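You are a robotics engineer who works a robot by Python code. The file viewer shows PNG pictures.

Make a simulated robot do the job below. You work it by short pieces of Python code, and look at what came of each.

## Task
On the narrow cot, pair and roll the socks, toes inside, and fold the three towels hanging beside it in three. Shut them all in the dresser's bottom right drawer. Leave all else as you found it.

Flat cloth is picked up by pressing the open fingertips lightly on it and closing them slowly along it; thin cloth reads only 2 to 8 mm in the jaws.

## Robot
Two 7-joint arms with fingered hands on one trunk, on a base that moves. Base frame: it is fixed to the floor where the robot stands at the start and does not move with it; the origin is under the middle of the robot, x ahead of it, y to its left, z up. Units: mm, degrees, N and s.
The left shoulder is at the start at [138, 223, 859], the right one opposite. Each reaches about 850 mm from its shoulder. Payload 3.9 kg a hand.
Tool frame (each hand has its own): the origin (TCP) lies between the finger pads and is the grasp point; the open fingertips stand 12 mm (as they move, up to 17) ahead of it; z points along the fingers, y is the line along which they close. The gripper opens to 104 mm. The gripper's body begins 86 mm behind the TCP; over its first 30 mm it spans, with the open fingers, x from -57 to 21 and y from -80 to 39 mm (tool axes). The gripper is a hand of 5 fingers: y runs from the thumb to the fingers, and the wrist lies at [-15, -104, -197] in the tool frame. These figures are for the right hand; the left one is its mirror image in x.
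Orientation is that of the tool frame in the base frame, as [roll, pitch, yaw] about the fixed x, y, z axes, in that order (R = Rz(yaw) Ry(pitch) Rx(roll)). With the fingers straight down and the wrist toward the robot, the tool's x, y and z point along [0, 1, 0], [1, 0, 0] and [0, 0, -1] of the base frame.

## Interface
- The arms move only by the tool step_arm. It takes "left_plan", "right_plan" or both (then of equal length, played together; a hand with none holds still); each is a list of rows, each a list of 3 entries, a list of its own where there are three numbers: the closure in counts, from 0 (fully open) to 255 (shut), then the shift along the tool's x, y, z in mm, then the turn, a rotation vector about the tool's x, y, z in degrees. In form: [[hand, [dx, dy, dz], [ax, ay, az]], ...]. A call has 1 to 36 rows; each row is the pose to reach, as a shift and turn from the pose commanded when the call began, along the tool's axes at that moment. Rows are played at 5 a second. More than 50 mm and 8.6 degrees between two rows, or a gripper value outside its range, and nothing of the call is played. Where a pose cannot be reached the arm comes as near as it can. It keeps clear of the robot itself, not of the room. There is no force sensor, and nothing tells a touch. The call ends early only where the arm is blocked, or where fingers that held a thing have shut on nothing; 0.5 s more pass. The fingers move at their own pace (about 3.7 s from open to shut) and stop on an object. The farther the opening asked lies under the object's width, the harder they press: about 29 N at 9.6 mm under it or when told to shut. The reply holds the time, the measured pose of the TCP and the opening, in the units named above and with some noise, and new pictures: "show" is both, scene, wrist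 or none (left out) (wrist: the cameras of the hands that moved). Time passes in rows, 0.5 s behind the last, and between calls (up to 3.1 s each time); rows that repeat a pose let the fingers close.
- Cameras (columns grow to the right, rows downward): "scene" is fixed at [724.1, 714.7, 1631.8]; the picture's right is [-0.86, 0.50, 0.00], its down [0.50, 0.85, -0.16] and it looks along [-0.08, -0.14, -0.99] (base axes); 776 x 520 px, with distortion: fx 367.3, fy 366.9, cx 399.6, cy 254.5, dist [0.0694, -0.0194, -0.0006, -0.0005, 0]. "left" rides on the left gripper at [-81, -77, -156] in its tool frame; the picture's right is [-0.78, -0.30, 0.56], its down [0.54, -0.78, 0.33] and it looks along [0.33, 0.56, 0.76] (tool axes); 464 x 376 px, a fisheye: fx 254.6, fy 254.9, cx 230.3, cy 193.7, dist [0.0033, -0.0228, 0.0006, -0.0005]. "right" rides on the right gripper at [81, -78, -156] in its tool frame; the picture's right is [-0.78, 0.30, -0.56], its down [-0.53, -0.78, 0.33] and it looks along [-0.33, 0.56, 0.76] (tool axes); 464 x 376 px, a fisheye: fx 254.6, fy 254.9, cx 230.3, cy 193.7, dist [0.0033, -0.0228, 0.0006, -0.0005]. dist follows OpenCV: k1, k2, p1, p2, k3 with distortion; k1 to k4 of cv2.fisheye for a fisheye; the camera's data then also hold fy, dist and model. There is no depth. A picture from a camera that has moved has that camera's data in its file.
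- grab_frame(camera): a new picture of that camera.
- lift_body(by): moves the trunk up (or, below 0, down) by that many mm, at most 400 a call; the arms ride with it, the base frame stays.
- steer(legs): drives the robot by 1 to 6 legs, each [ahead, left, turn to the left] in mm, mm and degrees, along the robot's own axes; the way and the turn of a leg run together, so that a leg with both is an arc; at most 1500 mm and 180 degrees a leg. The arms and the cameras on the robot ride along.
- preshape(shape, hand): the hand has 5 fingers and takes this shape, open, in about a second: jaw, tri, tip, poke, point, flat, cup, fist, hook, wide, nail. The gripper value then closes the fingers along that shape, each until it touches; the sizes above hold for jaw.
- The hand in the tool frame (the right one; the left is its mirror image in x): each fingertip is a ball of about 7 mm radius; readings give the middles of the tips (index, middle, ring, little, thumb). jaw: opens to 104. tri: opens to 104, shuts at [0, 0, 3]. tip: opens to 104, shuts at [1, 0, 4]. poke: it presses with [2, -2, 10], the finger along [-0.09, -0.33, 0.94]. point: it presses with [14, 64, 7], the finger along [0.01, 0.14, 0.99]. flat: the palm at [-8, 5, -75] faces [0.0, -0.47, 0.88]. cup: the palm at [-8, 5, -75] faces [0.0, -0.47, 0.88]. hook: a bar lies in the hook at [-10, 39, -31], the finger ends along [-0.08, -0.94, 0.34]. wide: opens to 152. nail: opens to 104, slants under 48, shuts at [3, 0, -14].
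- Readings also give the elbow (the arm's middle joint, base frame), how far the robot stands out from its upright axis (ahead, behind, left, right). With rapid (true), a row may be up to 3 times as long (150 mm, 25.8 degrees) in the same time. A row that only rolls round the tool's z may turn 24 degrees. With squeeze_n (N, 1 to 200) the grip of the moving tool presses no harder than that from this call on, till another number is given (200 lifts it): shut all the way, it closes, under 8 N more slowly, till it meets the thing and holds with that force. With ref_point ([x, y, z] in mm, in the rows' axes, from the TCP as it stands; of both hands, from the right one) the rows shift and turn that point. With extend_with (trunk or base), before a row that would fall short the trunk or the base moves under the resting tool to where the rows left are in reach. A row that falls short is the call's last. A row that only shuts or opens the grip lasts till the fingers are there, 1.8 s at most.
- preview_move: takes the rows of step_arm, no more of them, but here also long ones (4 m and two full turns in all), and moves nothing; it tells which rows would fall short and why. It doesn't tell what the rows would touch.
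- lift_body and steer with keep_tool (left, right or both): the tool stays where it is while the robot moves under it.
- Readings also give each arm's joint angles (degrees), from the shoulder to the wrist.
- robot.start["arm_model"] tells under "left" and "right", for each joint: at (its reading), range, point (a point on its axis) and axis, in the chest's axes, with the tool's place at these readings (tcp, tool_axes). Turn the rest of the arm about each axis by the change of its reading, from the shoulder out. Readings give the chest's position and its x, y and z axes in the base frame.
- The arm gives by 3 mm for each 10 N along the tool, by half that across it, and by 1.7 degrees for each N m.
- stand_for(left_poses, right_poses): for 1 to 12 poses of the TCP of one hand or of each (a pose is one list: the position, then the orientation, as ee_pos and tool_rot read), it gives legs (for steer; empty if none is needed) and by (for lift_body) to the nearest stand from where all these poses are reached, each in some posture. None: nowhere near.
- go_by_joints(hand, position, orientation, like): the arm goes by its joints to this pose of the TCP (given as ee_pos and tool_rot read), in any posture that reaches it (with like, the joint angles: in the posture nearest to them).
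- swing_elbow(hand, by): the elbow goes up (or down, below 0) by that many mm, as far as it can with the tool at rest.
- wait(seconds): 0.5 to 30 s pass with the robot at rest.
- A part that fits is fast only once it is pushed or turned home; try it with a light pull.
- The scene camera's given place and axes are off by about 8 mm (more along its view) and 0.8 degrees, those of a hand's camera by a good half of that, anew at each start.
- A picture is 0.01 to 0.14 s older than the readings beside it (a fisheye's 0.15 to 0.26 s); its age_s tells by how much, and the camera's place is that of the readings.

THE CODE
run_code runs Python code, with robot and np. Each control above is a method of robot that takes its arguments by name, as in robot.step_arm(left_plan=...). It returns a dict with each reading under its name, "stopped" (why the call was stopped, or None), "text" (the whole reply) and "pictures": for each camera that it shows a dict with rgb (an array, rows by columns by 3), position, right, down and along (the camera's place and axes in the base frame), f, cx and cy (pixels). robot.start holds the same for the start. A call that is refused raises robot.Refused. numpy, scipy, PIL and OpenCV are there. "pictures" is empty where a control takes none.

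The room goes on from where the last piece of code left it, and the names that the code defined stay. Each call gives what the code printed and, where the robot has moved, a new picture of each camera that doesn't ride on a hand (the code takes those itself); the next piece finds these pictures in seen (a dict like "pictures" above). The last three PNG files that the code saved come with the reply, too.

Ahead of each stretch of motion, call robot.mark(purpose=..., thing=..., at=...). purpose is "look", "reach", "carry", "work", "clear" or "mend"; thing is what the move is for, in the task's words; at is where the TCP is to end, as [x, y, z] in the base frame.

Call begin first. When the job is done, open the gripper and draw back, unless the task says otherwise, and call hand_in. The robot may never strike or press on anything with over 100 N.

Request:
begin()

```text
The code runs in /workdir/runs/start0.
time_s: 0.0
left_ee_pos: [390.6, 461.4, 754.0]
left_tool_rot: [-179.9, 0.0, 90.0]
left_opening: 103.6
left_shape: jaw
left_fingertips: [[-6.0, 57.3, 3.3], [11.0, 59.5, 4.7], [27.9, 60.5, -0.7], [43.1, 57.4, -19.0], [0.4, -58.7, 0.9]]
left_joint angles: [-41.7, 63.8, 97.9, 129.5, 91.2, -80.6, 13.7]
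left_elbow: [19.0, 526.0, 816.0]
right_ee_pos: [502.5, 32.1, 674.3]
right_tool_rot: [-179.9, 0.1, 90.0]
right_opening: 103.7
right_shape: jaw
right_fingertips: [[5.9, 57.8, 2.6], [-11.4, 57.9, 3.3], [-28.1, 58.9, 0.1], [-42.7, 56.4, -19.3], [0.6, -58.7, 1.6]]
right_joint angles: [124.7, 13.4, -93.6, 119.8, -120.3, 95.2, -74.1]
right_elbow: [459.0, -280.0, 899.0]
trunk travel left (down, up): [-23.0, 368.0]
robot x, y, heading: [-1.3, -0.3, -0.0]
stands out: [580.0, 460.0, 590.0, 340.0]
chest position: [105.2, 1.8, 876.1]
chest axes: [[0.8876, -0.001, -0.4605], [0.0, 1.0, -0.0021], [0.4605, 0.0018, 0.8876]]
at 0 s; pictures: scene
```

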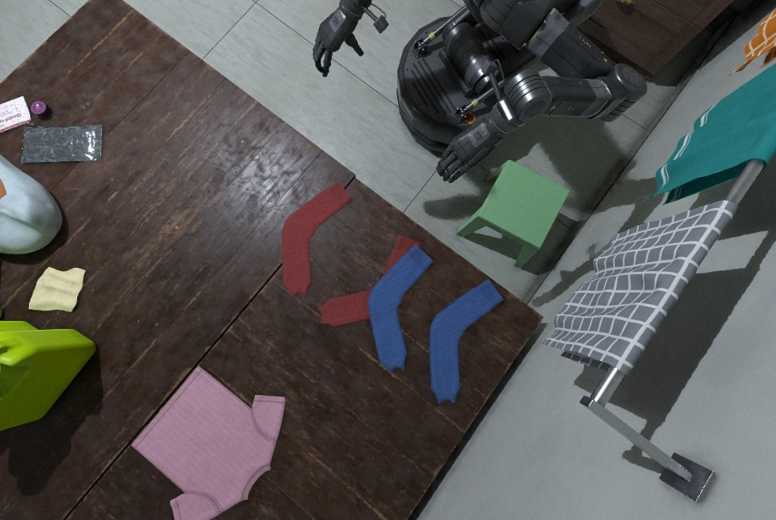

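```python
import json, os
from PIL import Image
print({k:(v if k not in ('pictures',) else list(v.keys())) for k,v in robot.start.items()})
def save(p,name,scale=2):
    im=Image.fromarray(p['rgb'].astype(np.uint8))
    if scale!=1: im=im.resize((int(im.width*scale),int(im.height*scale)),Image.LANCZOS)
    im.save(name)
for c in ['scene','left','right']:
    r=robot.grab_frame(camera=c)
    p=r['pictures'][c]
    print(c,{k:v for k,v in p.items() if k!='rgb'})
    save(p,c+'.png',2)
print(r['text'])
```

```text
{'stopped': None, 'text': 'time_s: 0.0\nleft_ee_pos: [390.6, 461.4, 754.0]\nleft_tool_rot: [-179.9, 0.0, 90.0]\nleft_opening: 103.6\nleft_shape: jaw\nleft_fingertips: [[-6.0, 57.3, 3.3], [11.0, 59.5, 4.7], [27.9, 60.5, -0.7], [43.1, 57.4, -19.0], [0.4, -58.7, 0.9]]\nleft_joint angles: [-41.7, 63.8, 97.9, 129.5, 91.2, -80.6, 13.7]\nleft_elbow: [19.0, 526.0, 816.0]\nright_ee_pos: [502.5, 32.1, 674.3]\nright_tool_rot: [-179.9, 0.1, 90.0]\nright_opening: 103.7\nright_shape: jaw\nright_fingertips: [[5.9, 57.8, 2.6], [-11.4, 57.9, 3.3], [-28.1, 58.9, 0.1], [-42.7, 56.4, -19.3], [0.6, -58.7, 1.6]]\nright_joint angles: [124.7, 13.4, -93.6, 119.8, -120.3, 95.2, -74.1]\nright_elbow: [459.0, -280.0, 899.0]\ntrunk travel left (down, up): [-23.0, 368.0]\nrobot x, y, heading: [-1.3, -0.3, -0.0]\nstands out: [580.0, 460.0, 590.0, 340.0]\nchest position: [105.2, 1.8, 876.1]\nchest axes: [[0.8876, -0.001, -0.4605], [0.0, 1.0, -0.0021], [0.4605, 0.0018, 0.8876]]', 'time_s': 0.0, 'left_ee_pos': [390.6, 461.4, 754.0], 'left_tool_rot': [-179.9, 0.0, 90.0], 'left_opening': 103.6, 'left_shape': 'jaw', 'left_fingertips': [[-6.0, 57.3, 3.3], [11.0, 59.5, 4.7], [27.9, 60.5, -0.7], [43.1, 57.4, -19.0], [0.4, -58.7, 0.9]], 'left_joint angles': [-41.7, 63.8, 97.9, 129.5, 91.2, -80.6, 13.7],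 'left_elbow': [19.0, 526.0, 816.0], 'right_ee_pos': [502.5, 32.1, 674.3], 'right_tool_rot': [-179.9, 0.1, 90.0], 'right_opening': 103.7, 'right_shape': 'jaw', 'right_fingertips': [[5.9, 57.8, 2.6], [-11.4, 57.9, 3.3], [-28.1, 58.9, 0.1], [-42.7, 56.4, -19.3], [0.6, -58.7, 1.6]], 'right_joint angles': [124.7, 13.4, -93.6, 119.8, -120.3, 95.2, -74.1], 'right_elbow': [459.0, -280.0, 899.0], 'trunk travel left (down, up)': [-23.0, 368.0], 'robot x, y, heading': [-1.3, -0.3, -0.0], 'stands out': [580.0, 460.0, 590.0, 340.0], 'chest position': [105.2, 1.8, 876.1], 'chest axes': [[0.8876, -0.001, -0.4605], [0.0, 1.0, -0.0021], [0.4605, 0.0018, 0.8876]], 'pictures': ['scene', 'right', 'left'], 'arm_model': {'left': {'at': [-41.67, 63.85, 97.88, 129.53, 91.15, -80.58, 13.68], 'range': [[-66.0, 170.0], [-23.0, 147.0], [-147.0, 147.0], [2.0, 144.0], [-164.0, 164.0], [-115.0, 115.0], [-172.0, 172.0]], 'point': [[37.4, 151.8, 0.1], [37.3, 221.3, 0.2], [8.5, 309.5, -32.0], [-49.0, 524.1, -92.2], [7.0, 520.8, -10.9], [122.5, 472.3, 152.2], [172.1, 472.5, 128.5]], 'axis': [[0.001, -1.0, -0.0018], [0.7488, 0.0019, -0.6628], [0.293, -0.898, 0.3284], [0.8232, 0.0622, -0.5643], [-0.5615, 0.2355, -0.7932], [-0.1001, -0.9709, -0.2174], [-0.9022, -0.0036, 0.4313]], 'slides': [False, False, False, False, False, False, False], 'tcp': [306.2, 458.2, 25.3], 'tool_axes': [[-0.002, 1.0, 0.0041], [0.8874, -0.0002, 0.461], [0.461, 0.0046, -0.8874]]}, 'right': {'at': [124.67, 13.43, -93.65, 119.78, -120.33, 95.22, -74.12], 'range': [[-66.0, 170.0], [-23.0, 147.0], [-147.0, 147.0], [2.0, 144.0], [-164.0, 164.0], [-115.0, 115.0], [-172.0, 172.0]], 'point': [[37.7, -155.3, -0.5], [37.7, -224.8, -0.6], [116.2, -247.7, 54.0], [303.9, -281.6, 182.9], [300.5, -183.3, 173.5], [259.3, 13.7, 131.5], [308.9, 13.9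, 107.8]], 'axis': [[0.001, -1.0, -0.0018], [0.5711, 0.0021, -0.8209], [0.7986, -0.2325, 0.5551], [-0.5579, 0.0598, 0.8278], [-0.2008, 0.958, -0.2046], [-0.4133, -0.2722, -0.869], [0.9028, 0.0024, -0.4302]], 'slides': [False, False, False, False, False, False, False], 'tcp': [443.0, 29.3, 4.9], 'tool_axes': [[-0.0016, 1.0, 0.0024], [0.8868, 0.0003, 0.4621], [0.4621, 0.0028, -0.8868]]}}}
scene {'position': array([ 724.1,  714.7, 1631.8]), 'right': array([-0.8636,  0.5043,  0.    ]), 'down': array([ 0.4979,  0.8527, -0.1584]), 'along': array([-0.0799, -0.1368, -0.9874]), 'f': 367.3, 'cx': 399.6, 'cy': 254.5, 'fy': 366.9, 'dist': array([ 0.0694, -0.0194, -0.0006, -0.0005,  0.    ]), 'model': 'radial', 'age_s': 0.035}
left {'position': array([313.3, 379.9, 909.4]), 'right': array([-0.2981, -0.7751, -0.5571]), 'down': array([-0.7775,  0.5358, -0.3293]), 'along': array([ 0.5538,  0.3349, -0.7623]), 'f': 254.6, 'cx': 230.3, 'cy': 193.7, 'fy': 254.9, 'dist': array([ 0.0033, -0.0228,  0.0006, -0.0005]), 'model': 'fisheye', 'age_s': 0.228}
right {'position': array([425.4, 113. , 829.4]), 'right': array([ 0.2971, -0.776 ,  0.5564]), 'down': array([-0.7773, -0.535 , -0.331 ]), 'along': array([ 0.5546, -0.3341, -0.7621]), 'f': 254.6, 'cx': 230.3, 'cy': 193.7, 'fy': 254.9, 'dist': array([ 0.0033, -0.0228,  0.0006, -0.0005]), 'model': 'fisheye', 'age_s': 0.214}
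taken
at 0 s; pictures: scene.png, left.png, right.png
```

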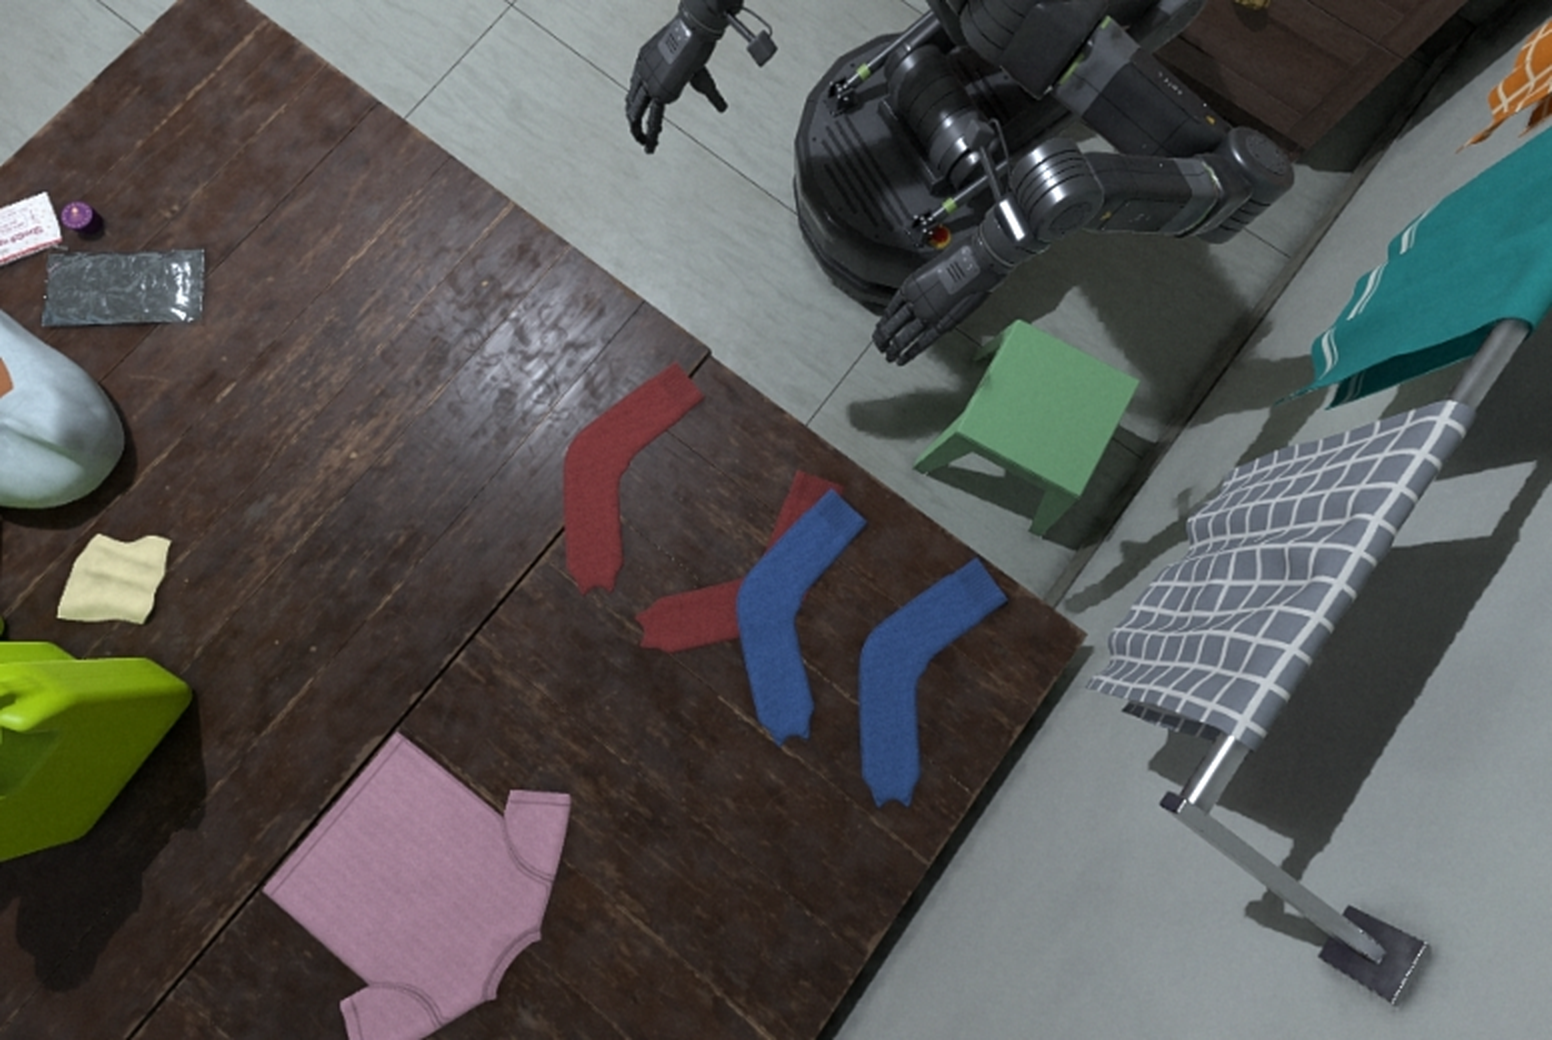

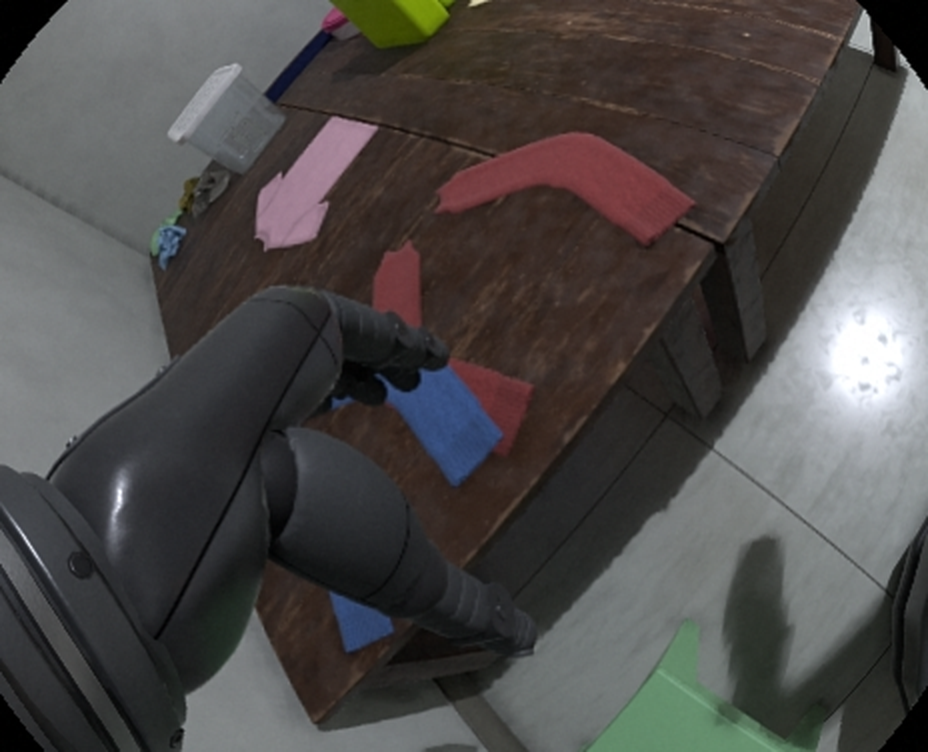

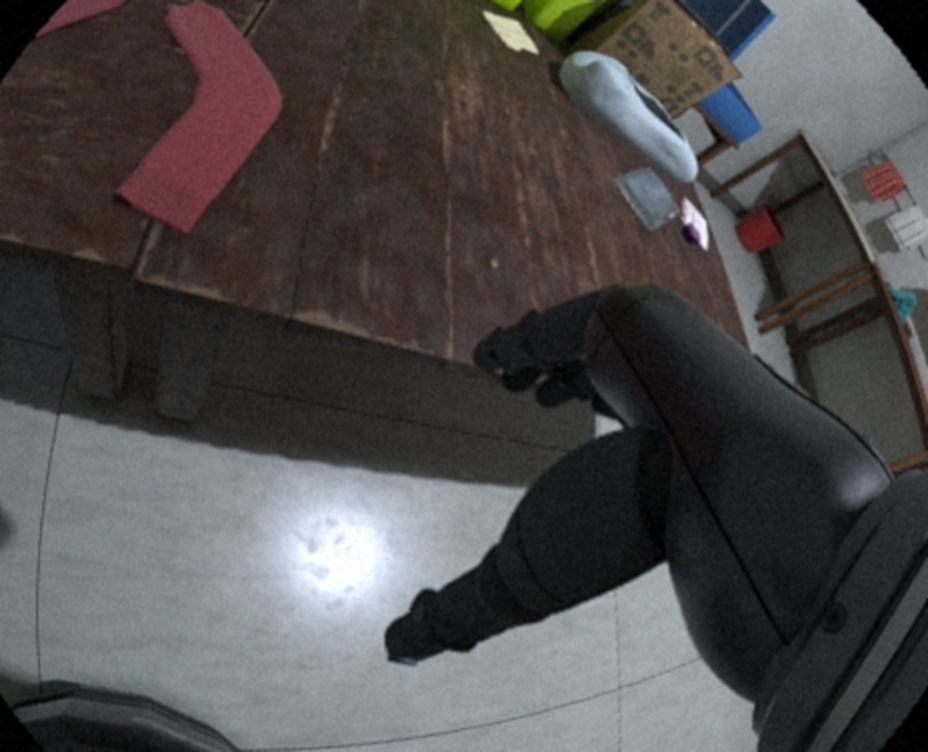

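```python
import cv2
from scipy.spatial.transform import Rotation as Rot
from PIL import ImageDraw
np.set_printoptions(precision=1,suppress=True,linewidth=160)
def Kmat(p): return np.array([[p['f'],0,p['cx']],[0,p.get('fy',p['f']),p['cy']],[0,0,1.]])
def Rcam(p):
    M=np.array([p['right'],p['down'],p['along']],float).T
    u,s,vt=np.linalg.svd(M); return u@vt
def ray(p,u,v):
    pts=np.array([[[u,v]]],float)
    if p['model']=='fisheye':
        x=(u-p['cx'])/p['f']; y=(v-p['cy'])/p['fy']; rd=np.hypot(x,y); k=p['dist']
        th=rd
        for _ in range(20):
            f=th*(1+k[0]*th**2+k[1]*th**4+k[2]*th**6+k[3]*th**8)-rd
            df=1+3*k[0]*th**2+5*k[1]*th**4+7*k[2]*th**6+9*k[3]*th**8
            th-=f/df
        d=np.array([np.sin(th)*x/max(rd,1e-9),np.sin(th)*y/max(rd,1e-9),np.cos(th)])
    else:
        n=cv2.undistortPointsIter(pts,Kmat(p),np.array(p['dist']),None,None,(3,50,1e-8))[0,0]
        d=np.array([n[0],n[1],1.]); d/=np.linalg.norm(d)
    return np.array(p['position'],float),Rcam(p)@d
def proj(p,P):
    P=np.atleast_2d(np.array(P,float)); c=(P-p['position'])@Rcam(p)
    if p['model']=='fisheye':
        r=np.hypot(c[:,0],c[:,1]); th=np.arctan2(r,c[:,2]); k=p['dist']
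        rd=th*(1+k[0]*th**2+k[1]*th**4+k[2]*th**6+k[3]*th**8)
        out=np.stack([p['cx']+p['f']*rd*c[:,0]/np.maximum(r,1e-9),p['cy']+p['fy']*rd*c[:,1]/np.maximum(r,1e-9)],1)
        out[th>1.4]=-1e4
        return out
    x=c[:,0]/c[:,2]; y=c[:,1]/c[:,2]; k=p['dist']; r2=x*x+y*y
    rad=1+k[0]*r2+k[1]*r2**2+k[4]*r2**3
    xd=x*rad+2*k[2]*x*y+k[3]*(r2+2*x*x); yd=y*rad+k[2]*(r2+2*y*y)+2*k[3]*x*y
    out=np.stack([p['cx']+p['f']*xd,p['cy']+p['fy']*yd],1); out[(c[:,2]<=0)|(r2>3)]=-1e4
    return out
def onz(p,u,v,z):
    o,d=ray(p,u,v); return o+d*(z-o[2])/d[2]
def onplane(p,u,v,P0,n):
    o,d=ray(p,u,v); n=np.array(n,float); return o+d*((np.array(P0)-o)@n)/(d@n)
def tri(obs):
    A=np.zeros((3,3));b=np.zeros(3);rs=[]
    for p,u,v in obs:
        o,d=ray(p,u,v); M=np.eye(3)-np.outer(d,d); A+=M; b+=M@o; rs.append((o,M))
    X=np.linalg.solve(A,b); return X,[round(float(np.linalg.norm(M@(X-o))),1) for o,M in rs]
def grab(c): return robot.grab_frame(camera=c)['pictures'][c]
def avg(c,n=4):
    ps=[grab(c) for _ in range(n)]; p=dict(ps[-1]); p['rgb']=np.mean([q['rgb'].astype(float) for q in ps],0).round().astype(np.uint8); return p
def u2(x): return (x+0.5)/2-0.5
S0=avg('scene');L0=avg('left');R0=avg('right')
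# red sock cuff corners, toe
for nm,obs in {
 'cuffA':[(S0,u2(675),u2(364)),(L0,u2(695),u2(203)),(R0,u2(190),u2(232))],
 'cuffB':[(S0,u2(704),u2(399)),(L0,u2(645),u2(245)),(R0,u2(116),u2(192))],
 'seam':[(S0,u2(710),u2(353)),(L0,u2(722),u2(245)),(R0,u2(135),u2(274))],
 'blue1':[(S0,u2(833),u2(489)),(L0,u2(502),u2(435))],
 'blue1b':[(S0,u2(866),u2(522)),(L0,u2(456),u2(486))],
 'corner':[(S0,u2(1087),u2(633)),(L0,u2(317),u2(724))],
 'pink':[(S0,u2(398),u2(732)),(L0,u2(378),u2(126))],
 'stool':[(S0,u2(918),u2(468)),(L0,u2(690),u2(620))],
}.items(): print(nm,*tri(obs))
```

```text
cuffA [678.9 235.4 446.8] [6.5, 3.2, 6.2]
cuffB [665.1 315.5 454.2] [8.2, 3.7, 7.7]
seam [616.2 246.8 443.8] [8.6, 5.2, 7.8]
blue1 [563.2 552.2 455.2] [3.0, 3.0]
blue1b [542.8 626.4 450.8] [4.5, 4.5]
corner [333.2 950.3 447.1] [4.0, 4.0]
pink [1325.7  541.7  454.3] [1.6, 1.6]
stool [303.4 540.3 -27.5] [2.8, 2.8]
at 0 s; pictures: none, as the robot has not moved
```

```python
def ortho(p,z,xr,yr,res=1.5,grid=100,name=None,gain=1.0):
    # image up = +x, image left = +y
    xs=np.arange(xr[1],xr[0],-res); ys=np.arange(yr[1],yr[0],-res)
    X,Y=np.meshgrid(xs,ys,indexing='ij'); P=np.stack([X.ravel(),Y.ravel(),np.full(X.size,z)],1)
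    uv=proj(p,P).reshape(len(xs),len(ys),2).astype(np.float32)
    im=cv2.remap(p['rgb'],uv[...,0],uv[...,1],cv2.INTER_CUBIC)
    if gain!=1: im=(255*(im/255.)**(1/gain)).astype(np.uint8)
    I=Image.fromarray(im); d=ImageDraw.Draw(I,'RGBA')
    if grid:
        for x in np.arange(np.ceil(xr[0]/grid)*grid,xr[1],grid):
            v=(xr[1]-x)/res; d.line([(0,v),(I.width,v)],fill=(255,255,0,70)); d.text((2,v+1),f'x{int(x)}',fill=(255,255,0,255))
        for y in np.arange(np.ceil(yr[0]/grid)*grid,yr[1],grid):
            u=(yr[1]-y)/res; d.line([(u,0),(u,I.height)],fill=(255,255,0,70)); d.text((u+2,2),f'y{int(y)}',fill=(255,255,0,255))
    if name: I.save(name)
    return I
ortho(S0,450,(-300,2000),(-900,1700),2,100,'top.png',1.3)
ortho(S0,450,(300,1200),(100,1200),0.9,50,'top2.png',1.3)
def crop(p,box,s,name,gain=1.0):
    a=p['rgb'][box[1]:box[3],box[0]:box[2]]
    a=(255*(a/255.)**(1/gain)).astype(np.uint8)
    Image.fromarray(a).resize((int(a.shape[1]*s),int(a.shape[0]*s)),Image.LANCZOS).save(name)
crop(S0,(500,0,776,260),5,'c.png',1.6)
```

```text
at 0 s; pictures: top.png, top2.png, c.png
```

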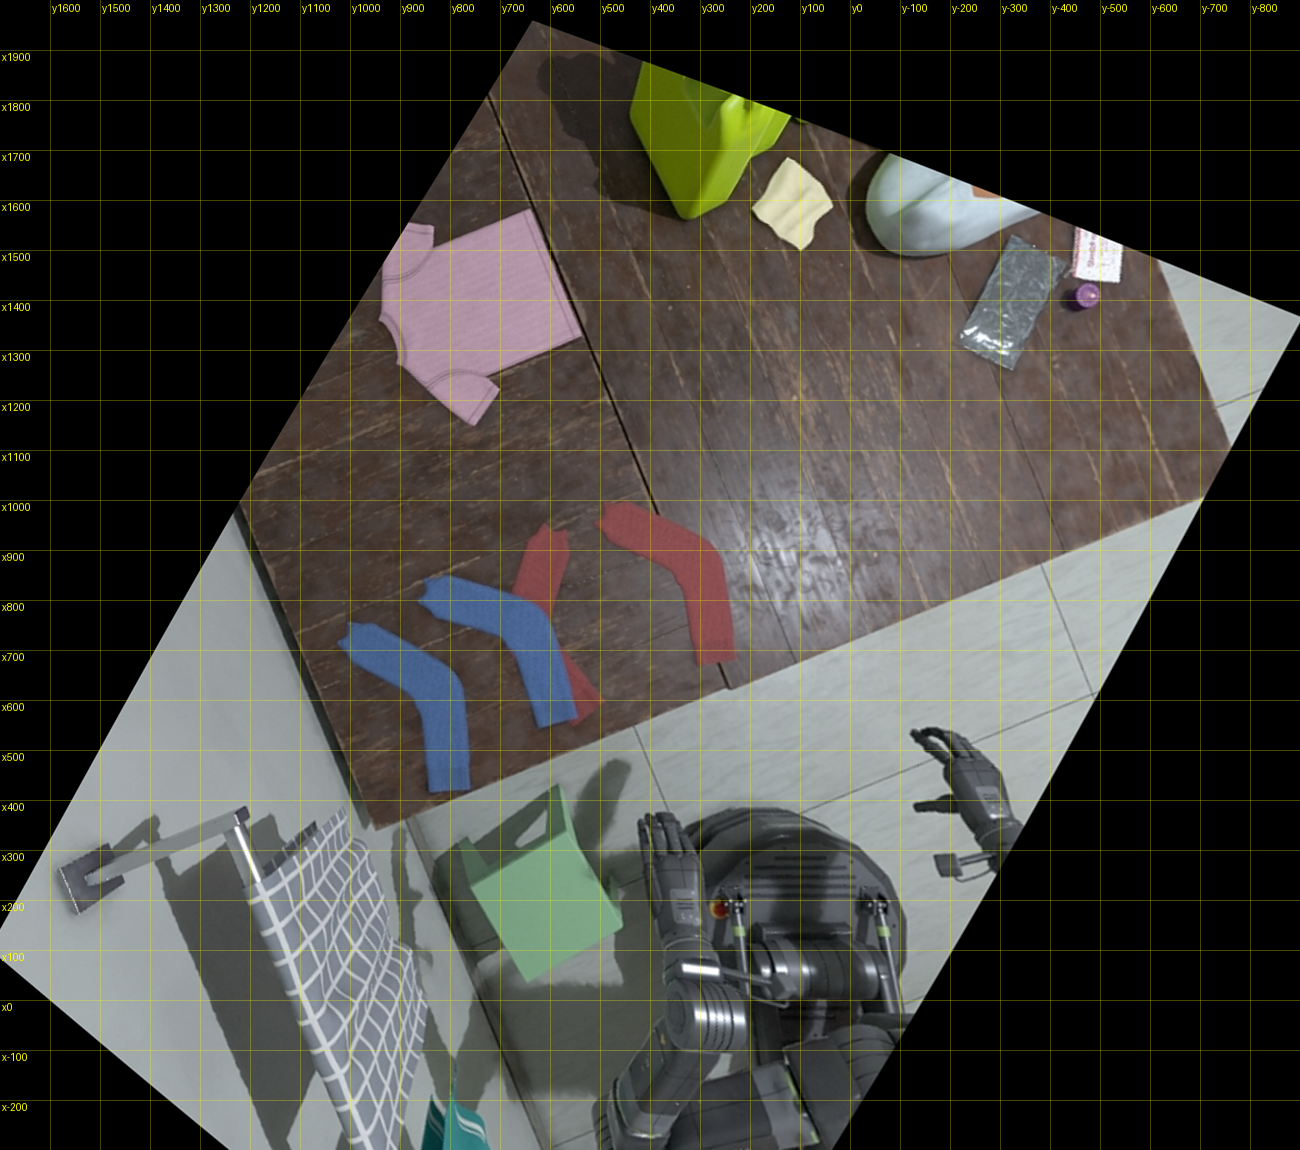

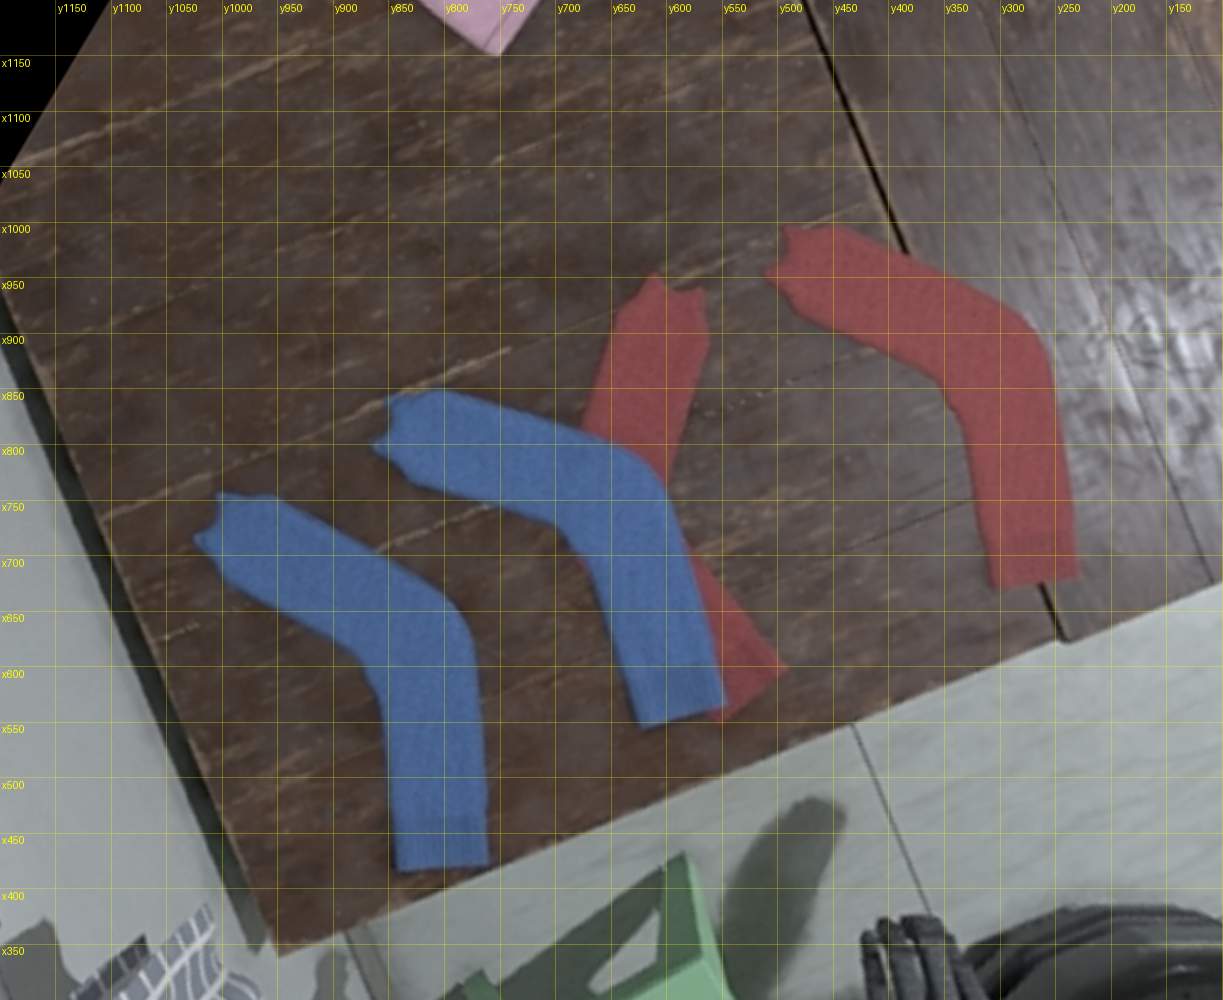

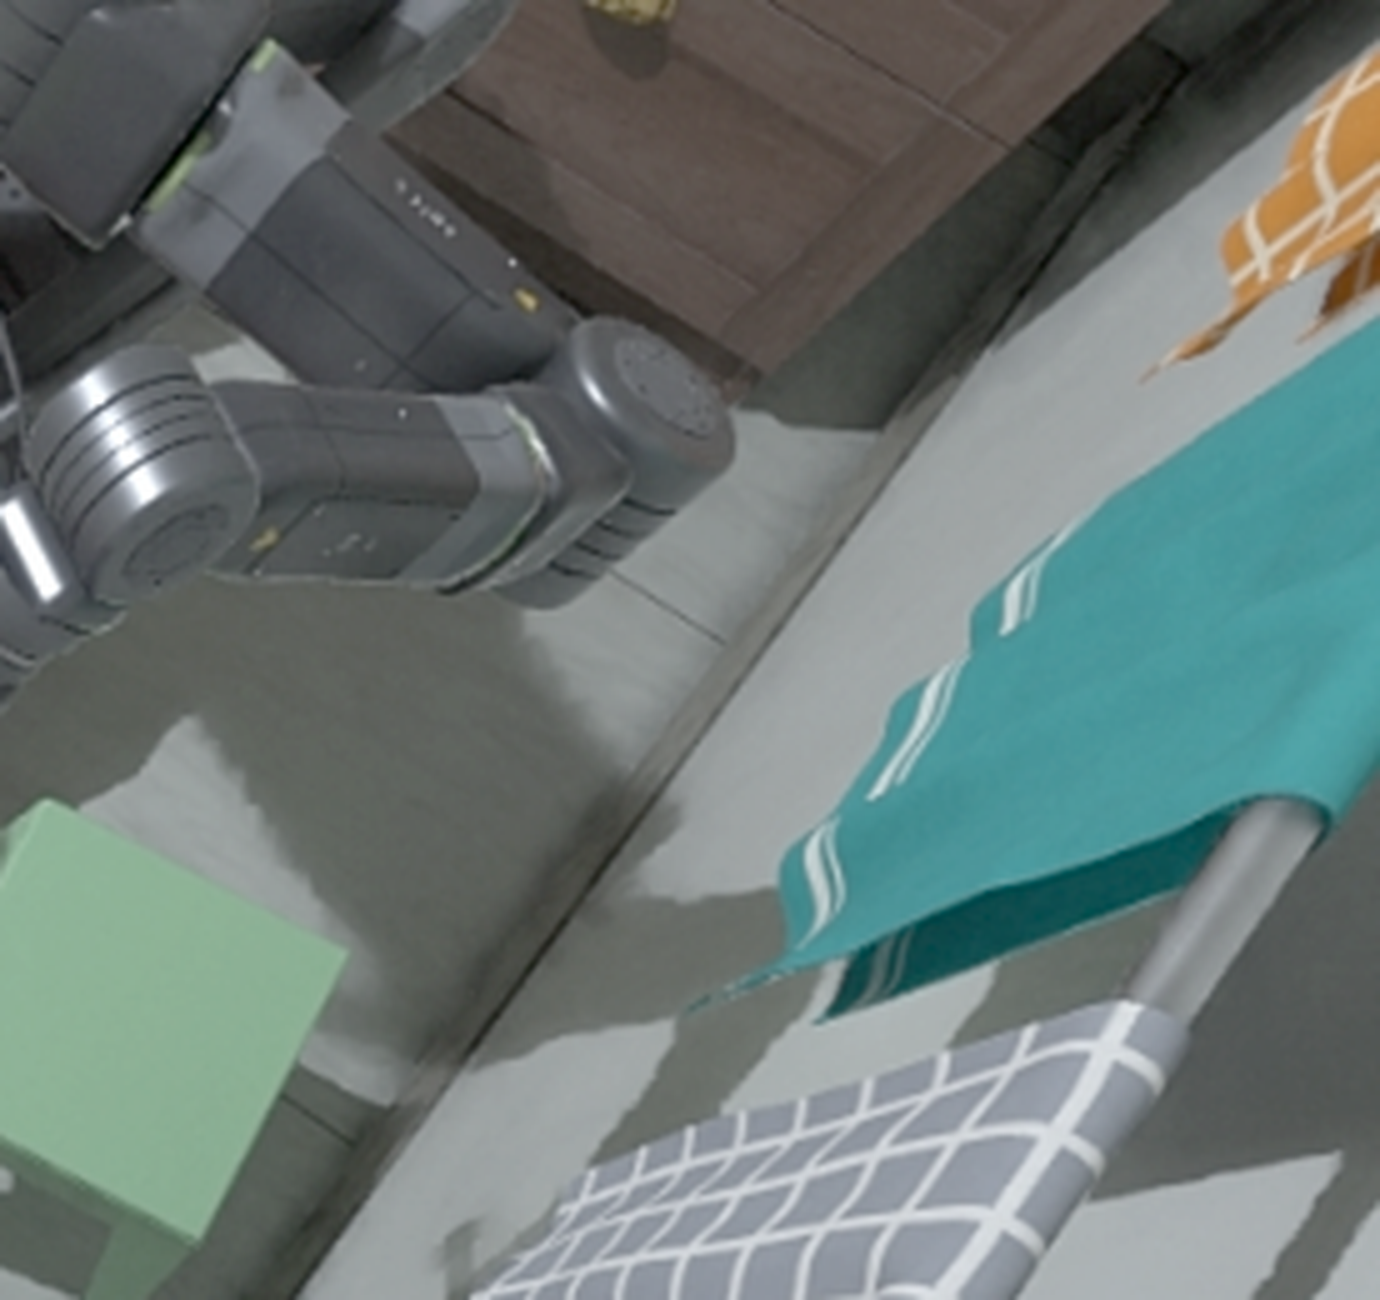

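```python
e=[onz(S0,u2(a),u2(b),450) for a,b in [(1087,633),(710,353),(243,0)]]
print(e)
d=e[2]-e[0]; A0=np.degrees(np.arctan2(d[0],-d[1])); print('angle',A0)
def setroom(a):
    global RW,ANG
    ANG=a; RW=Rot.from_euler('z',a,degrees=True).as_matrix()
setroom(A0)
def W(P): return np.array(P,float)@RW      # base -> room
def B(P): return np.array(P,float)@RW.T    # room -> base
def wz(p,u,v,z): return W(onz(p,u,v,z))
def wv(p,u,v,vv): return W(onplane(p,u,v,B([0,vv,0]),B([0,1,0])))
def wu(p,u,v,uu): return W(onplane(p,u,v,B([uu,0,0]),B([1,0,0])))
print('cot',[W(x) for x in e], wz(S0,u2(820),u2(1038),450), wz(S0,u2(130),u2(1038),450))
print('skirting floor',[wz(S0,u2(a),u2(b),0) for a,b in [(1048,600),(1160,455),(1350,175)]])
print('skirting top',[wz(S0,u2(a),u2(b),80) for a,b in [(1062,612),(1175,462),(1385,160)]])
print('stool feet',[wz(S0,u2(a),u2(b),0) for a,b in [(918,468),(1040,535),(978,357)]])
for z in (200,250,300): print('stool top',z,[wz(S0,u2(a),u2(b),z) for a,b in [(1018,320),(1138,381),(1078,497),(958,428)]])
print('dresser', wz(S0,500+740/5,405/5,0))
for vw in (770,790,810):
    print(vw,'plate',[wv(S0,u2(a),u2(b),vw) for a,b in [(1350,907),(1430,945),(1396,1003),(1320,955)]])
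def orthoW(p,z,xr,yr,res=1.5,grid=100,name=None,gain=1.0,plane='z'):
    xs=np.arange(xr[1],xr[0],-res); ys=np.arange(yr[1],yr[0],-res)
    if plane=='v': ys=ys[::-1]
    X,Y=np.meshgrid(xs,ys,indexing='ij'); Z=np.full(X.size,z)
    if plane=='z': P=np.stack([X.ravel(),Y.ravel(),Z],1)
    elif plane=='v': P=np.stack([Y.ravel(),Z,X.ravel()],1)   # rows: height; columns: u
    elif plane=='u': P=np.stack([Z,Y.ravel(),X.ravel()],1)   # rows: height; columns: v (falling)
    uv=proj(p,B(P)).reshape(len(xs),len(ys),2).astype(np.float32)
    im=cv2.remap(p['rgb'],uv[...,0],uv[...,1],cv2.INTER_CUBIC)
    if gain!=1: im=(255*(im/255.)**(1/gain)).astype(np.uint8)
    I=Image.fromarray(im); d=ImageDraw.Draw(I,'RGBA')
    if grid:
        for x in np.arange(np.ceil(xr[0]/grid)*grid,xr[1],grid):
            v=(xr[1]-x)/res; d.line([(0,v),(I.width,v)],fill=(255,255,0,60)); d.text((2,v+1),f'{int(x)}',fill=(255,255,0,255))
        for y in np.arange(np.ceil(yr[0]/grid)*grid,yr[1],grid):
            u=(yr[1]-y)/res if plane!='v' else (y-ys[0])/res; d.line([(u,0),(u,I.height)],fill=(255,255,0,60)); d.text((u+2,2),f'{int(y)}',fill=(255,255,0,255))
    if name: I.save(name)
    return I
orthoW(S0,0,(-1400,1200),(-900,1300),2,100,'floor.png',1.4)
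orthoW(S0,450,(500,1900),(-400,900),1.2,100,'top.png',1.4)
```

```text
[array([338.2, 948.2, 450. ]), array([624.2, 245. , 450. ]), array([1010.6, -709.4,  450. ])]
angle 22.07927798580465
cot [array([669.8, 751.6, 450. ]), array([670.5,  -7.6, 450. ]), array([  669.8, -1037.3,   450. ])] [1376.2  763.6  450. ] [1948.9   -7.2  450. ]
skirting floor [array([559.5, 783.4,   0. ]), array([140.8, 794.7,   0. ]), array([-675.1,  763.5,    0. ])]
skirting top [array([581. , 800.7,  80. ]), array([173.9, 808. ,  80. ]), array([-670. ,  786.2,   80. ])]
stool feet [array([493.1, 384.3,   0. ]), array([451.8, 688.3,  -0. ]), array([197.8, 338.5,   0. ])]
stool top 200 [array([176.1, 363.2, 200. ]), array([138.2, 626.8, 200. ]), array([404.7, 667.1, 200. ]), array([433.2, 399.8, 200. ])]
stool top 250 [array([202.7, 364.1, 250. ]), array([166.2, 618.5, 250. ]), array([423.4, 657.4, 250. ]), array([450.9, 399.5, 250. ])]
stool top 300 [array([229.4, 365.1, 300. ]), array([194.2, 610.3, 300. ]), array([442.1, 647.8, 300. ]), array([468.6, 399.2, 300. ])]
dresser [-630.9  649.4    0. ]
770 plate [array([ 863.4,  770. , 1115.5]), array([ 862.1,  770. , 1173.8]), array([ 899. ,  770. , 1173.9]), array([ 899. ,  770. , 1114.9])]
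790 plate [array([ 859.4,  790. , 1088.3]), array([ 858. ,  790. , 1149.7]), array([ 896.9,  790. , 1149.8]), array([ 896.9,  790. , 1087.7])]
810 plate [array([ 855.4,  810. , 1061.1]), array([ 853.9,  810. , 1125.6]), array([ 894.8,  810. , 1125.7]), array([ 894.7,  810. , 1060.5])]
at 0 s; pictures: floor.png, top.png
```

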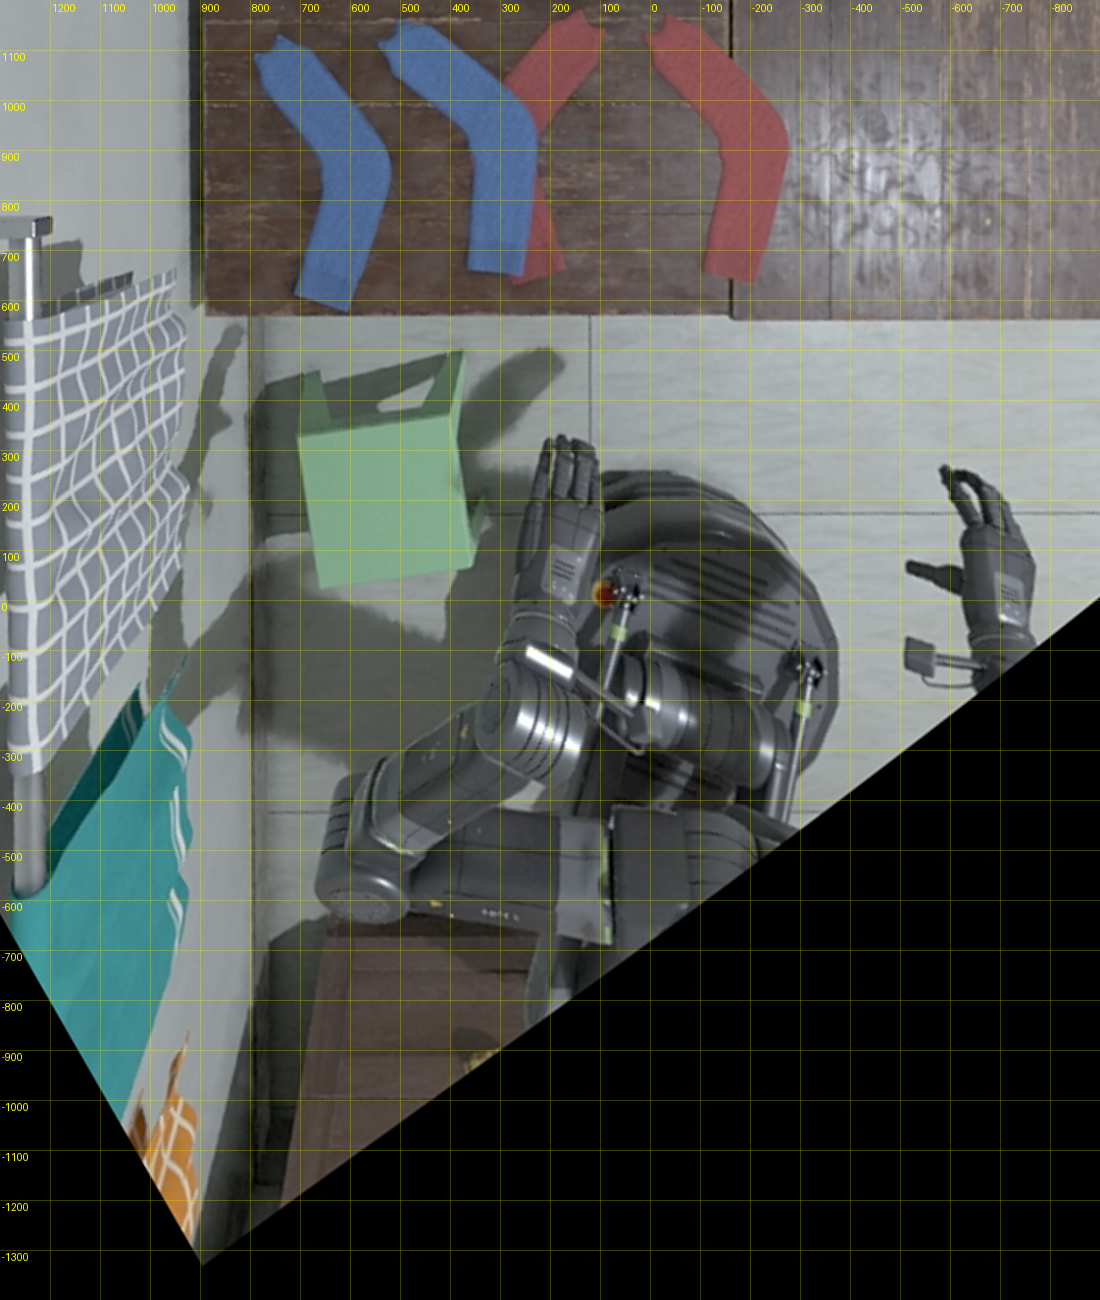

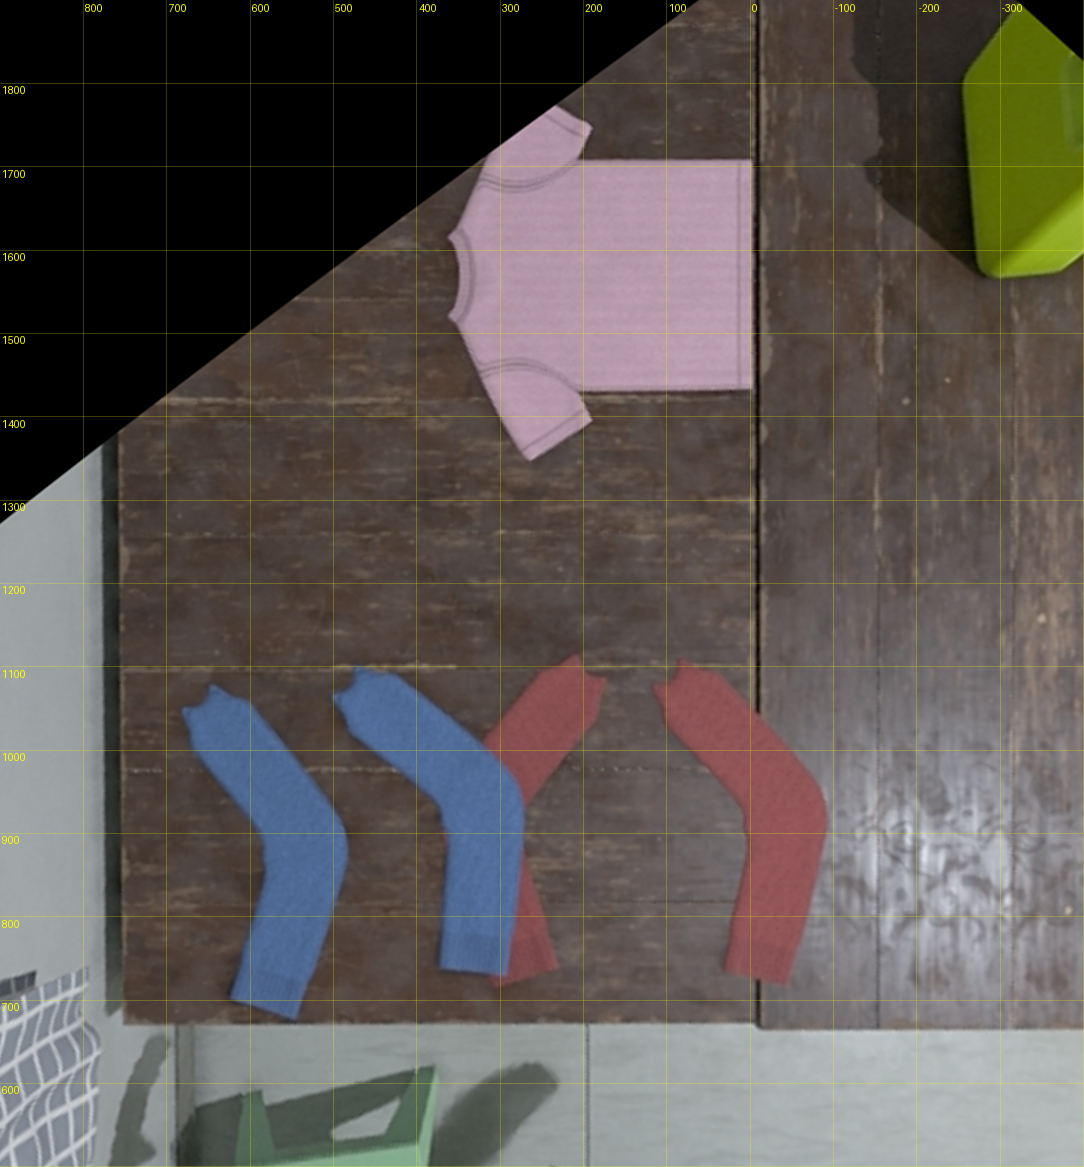

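```python
for uu in (870,878,885):
    print(uu,'bracket end',wu(S0,u2(1176),u2(803),uu),'wall end',wu(S0,u2(1377),u2(956),uu))
for z in (1100,1120):
    print(z,'rail',[wz(S0,u2(a),u2(b),z) for a,b in [(1190,795),(1228,742),(1470,400),(1512,325)]])
orthoW(S0,660,(500,1300),(-700,1000),1.2,100,'rail.png',1.3,plane='v')
orthoW(S0,-630,(-50,700),(-100,900),1.0,100,'dress.png',1.8,plane='u')
```

```text
870 bracket end [ 870.   687.2 1049.4] wall end [ 870.   848.1 1050.2]
878 bracket end [ 878.   653.1 1116.3] wall end [ 878.   795.5 1117. ]
885 bracket end [ 885.   623.2 1174.8] wall end [ 885.   749.4 1175.4]
1100 rail [array([ 866. ,  665.9, 1100. ]), array([ 821.1,  667.5, 1100. ]), array([ 514. ,  671.8, 1100. ]), array([ 447.4,  666.1, 1100. ])]
1120 rail [array([ 868.7,  655.5, 1120. ]), array([ 825.5,  657. , 1120. ]), array([ 530. ,  661.2, 1120. ]), array([ 465.9,  655.7, 1120. ])]
at 0 s; pictures: rail.png, dress.png
```

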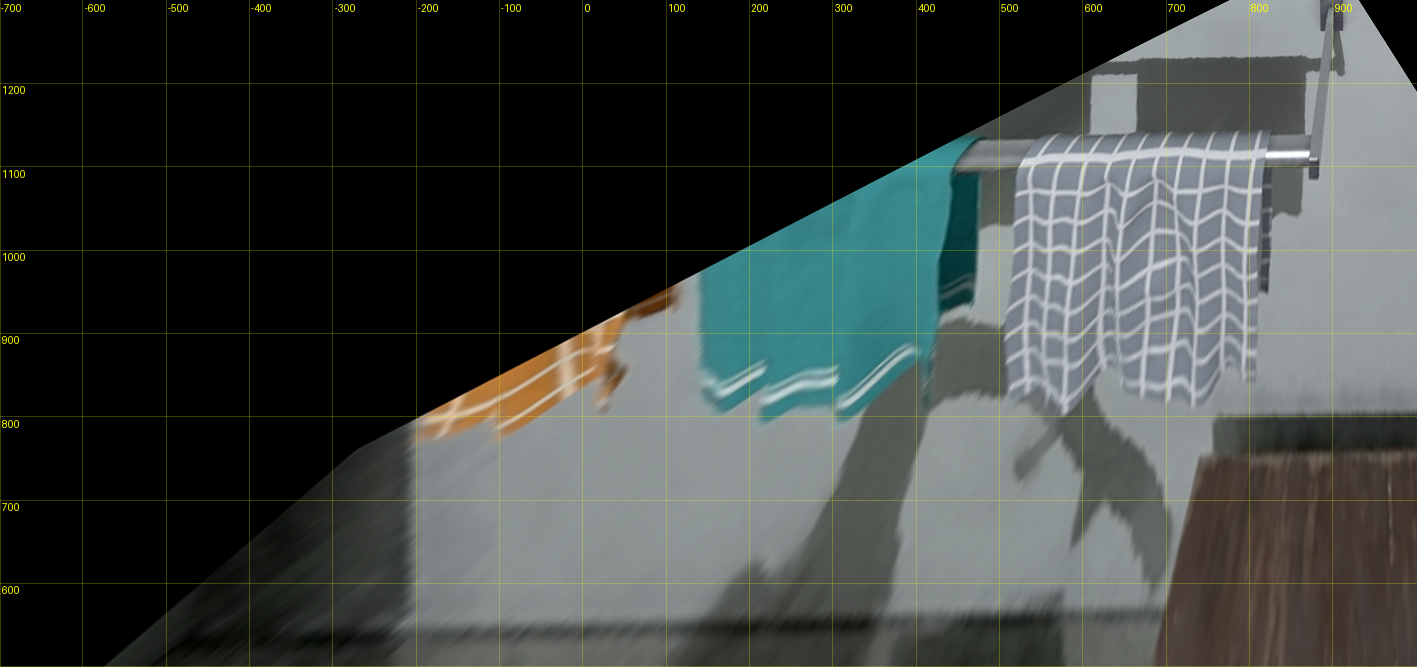

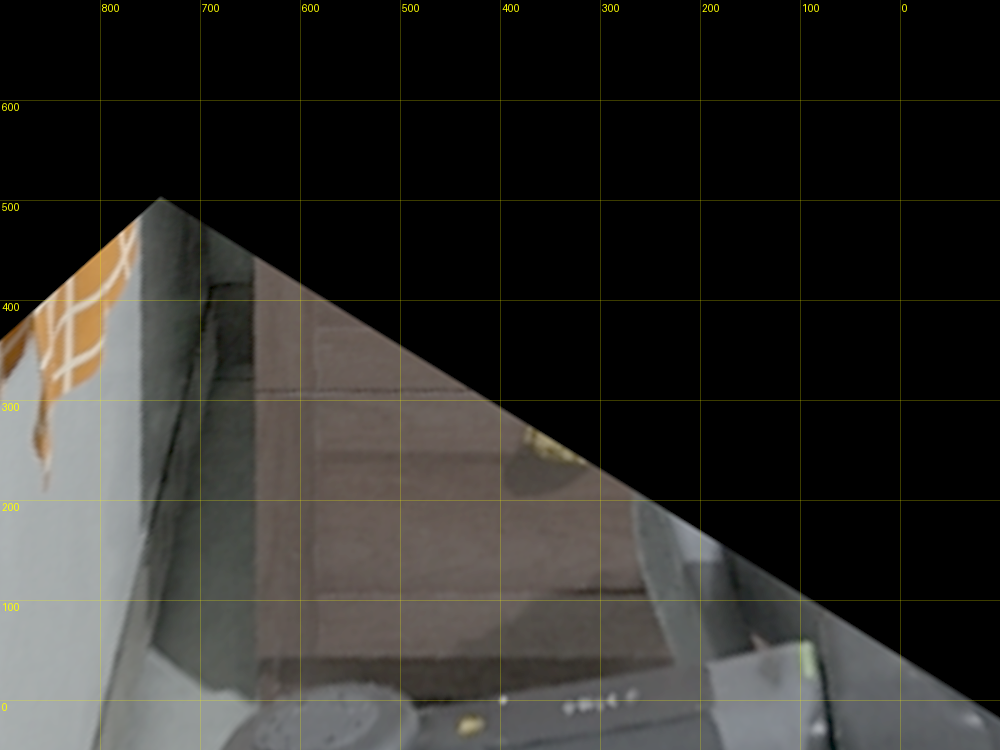

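```python
for z in (0,60,150,250):
    pts=[onz(S0,u2(a),u2(b),z) for a,b in [(795,185),(803,228),(830,272),(880,306),(797,140),(810,95),(840,60),(890,35)]]
    print(z,[ (int(p[0]),int(p[1]),int(np.hypot(p[0],p[1]))) for p in pts])
crop(S0,(380,0,600,200),6,'c.png',1.8)
for z in (0,60,150,250):
    print(z,[onz(R0,u2(a),u2(b),z) for a,b in [(60,683),(150,700),(230,745)]],[onz(L0,u2(a),u2(b),z) for a,b in [(890,610),(915,530)]])
print([m for m in dir(robot) if not m.startswith('_')])
```

```text
0 [(205, -195, 283), (243, -91, 260), (244, 35, 247), (186, 166, 250), (143, -292, 325), (57, -376, 381), (-51, -418, 421), (-190, -413, 454)]
60 [(224, -161, 276), (261, -62, 268), (262, 60, 268), (206, 186, 278), (164, -255, 303), (82, -336, 346), (-23, -377, 377), (-156, -371, 403)]
150 [(253, -111, 276), (288, -17, 288), (288, 97, 304), (235, 217, 320), (196, -199, 280), (118, -276, 300), (19, -314, 315), (-106, -309, 327)]
250 [(284, -55, 290), (317, 31, 319), (318, 139, 347), (268, 250, 367), (232, -137, 270), (159, -209, 263), (67, -245, 254), (-50, -240, 245)]
0 [array([176.8, 180.3,   0. ]), array([231.1,  40.9,   0. ]), array([ 215.4, -101. ,    0. ])] [array([129.3, 217.4,   0. ]), array([221.1, 117.5,   0. ])]
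60 [array([194.8, 175.5,  60. ]), array([245.2,  46.1,  60. ]), array([230.6, -85.5,  60. ])] [array([141.4, 228.2,  60. ]), array([227.2, 134.8,  60. ])]
150 [array([221.8, 168.1, 150. ]), array([266.3,  53.9, 150. ]), array([253.4, -62.3, 150. ])] [array([159.6, 244.2, 150. ]), array([236.3, 160.8, 150. ])]
250 [array([251.7, 160. , 250. ]), array([289.7,  62.6, 250. ]), array([278.7, -36.5, 250. ])] [array([179.9, 262.1, 250. ]), array([246.4, 189.6, 250. ])]
['Refused', 'start']
at 0 s; pictures: c.png
```

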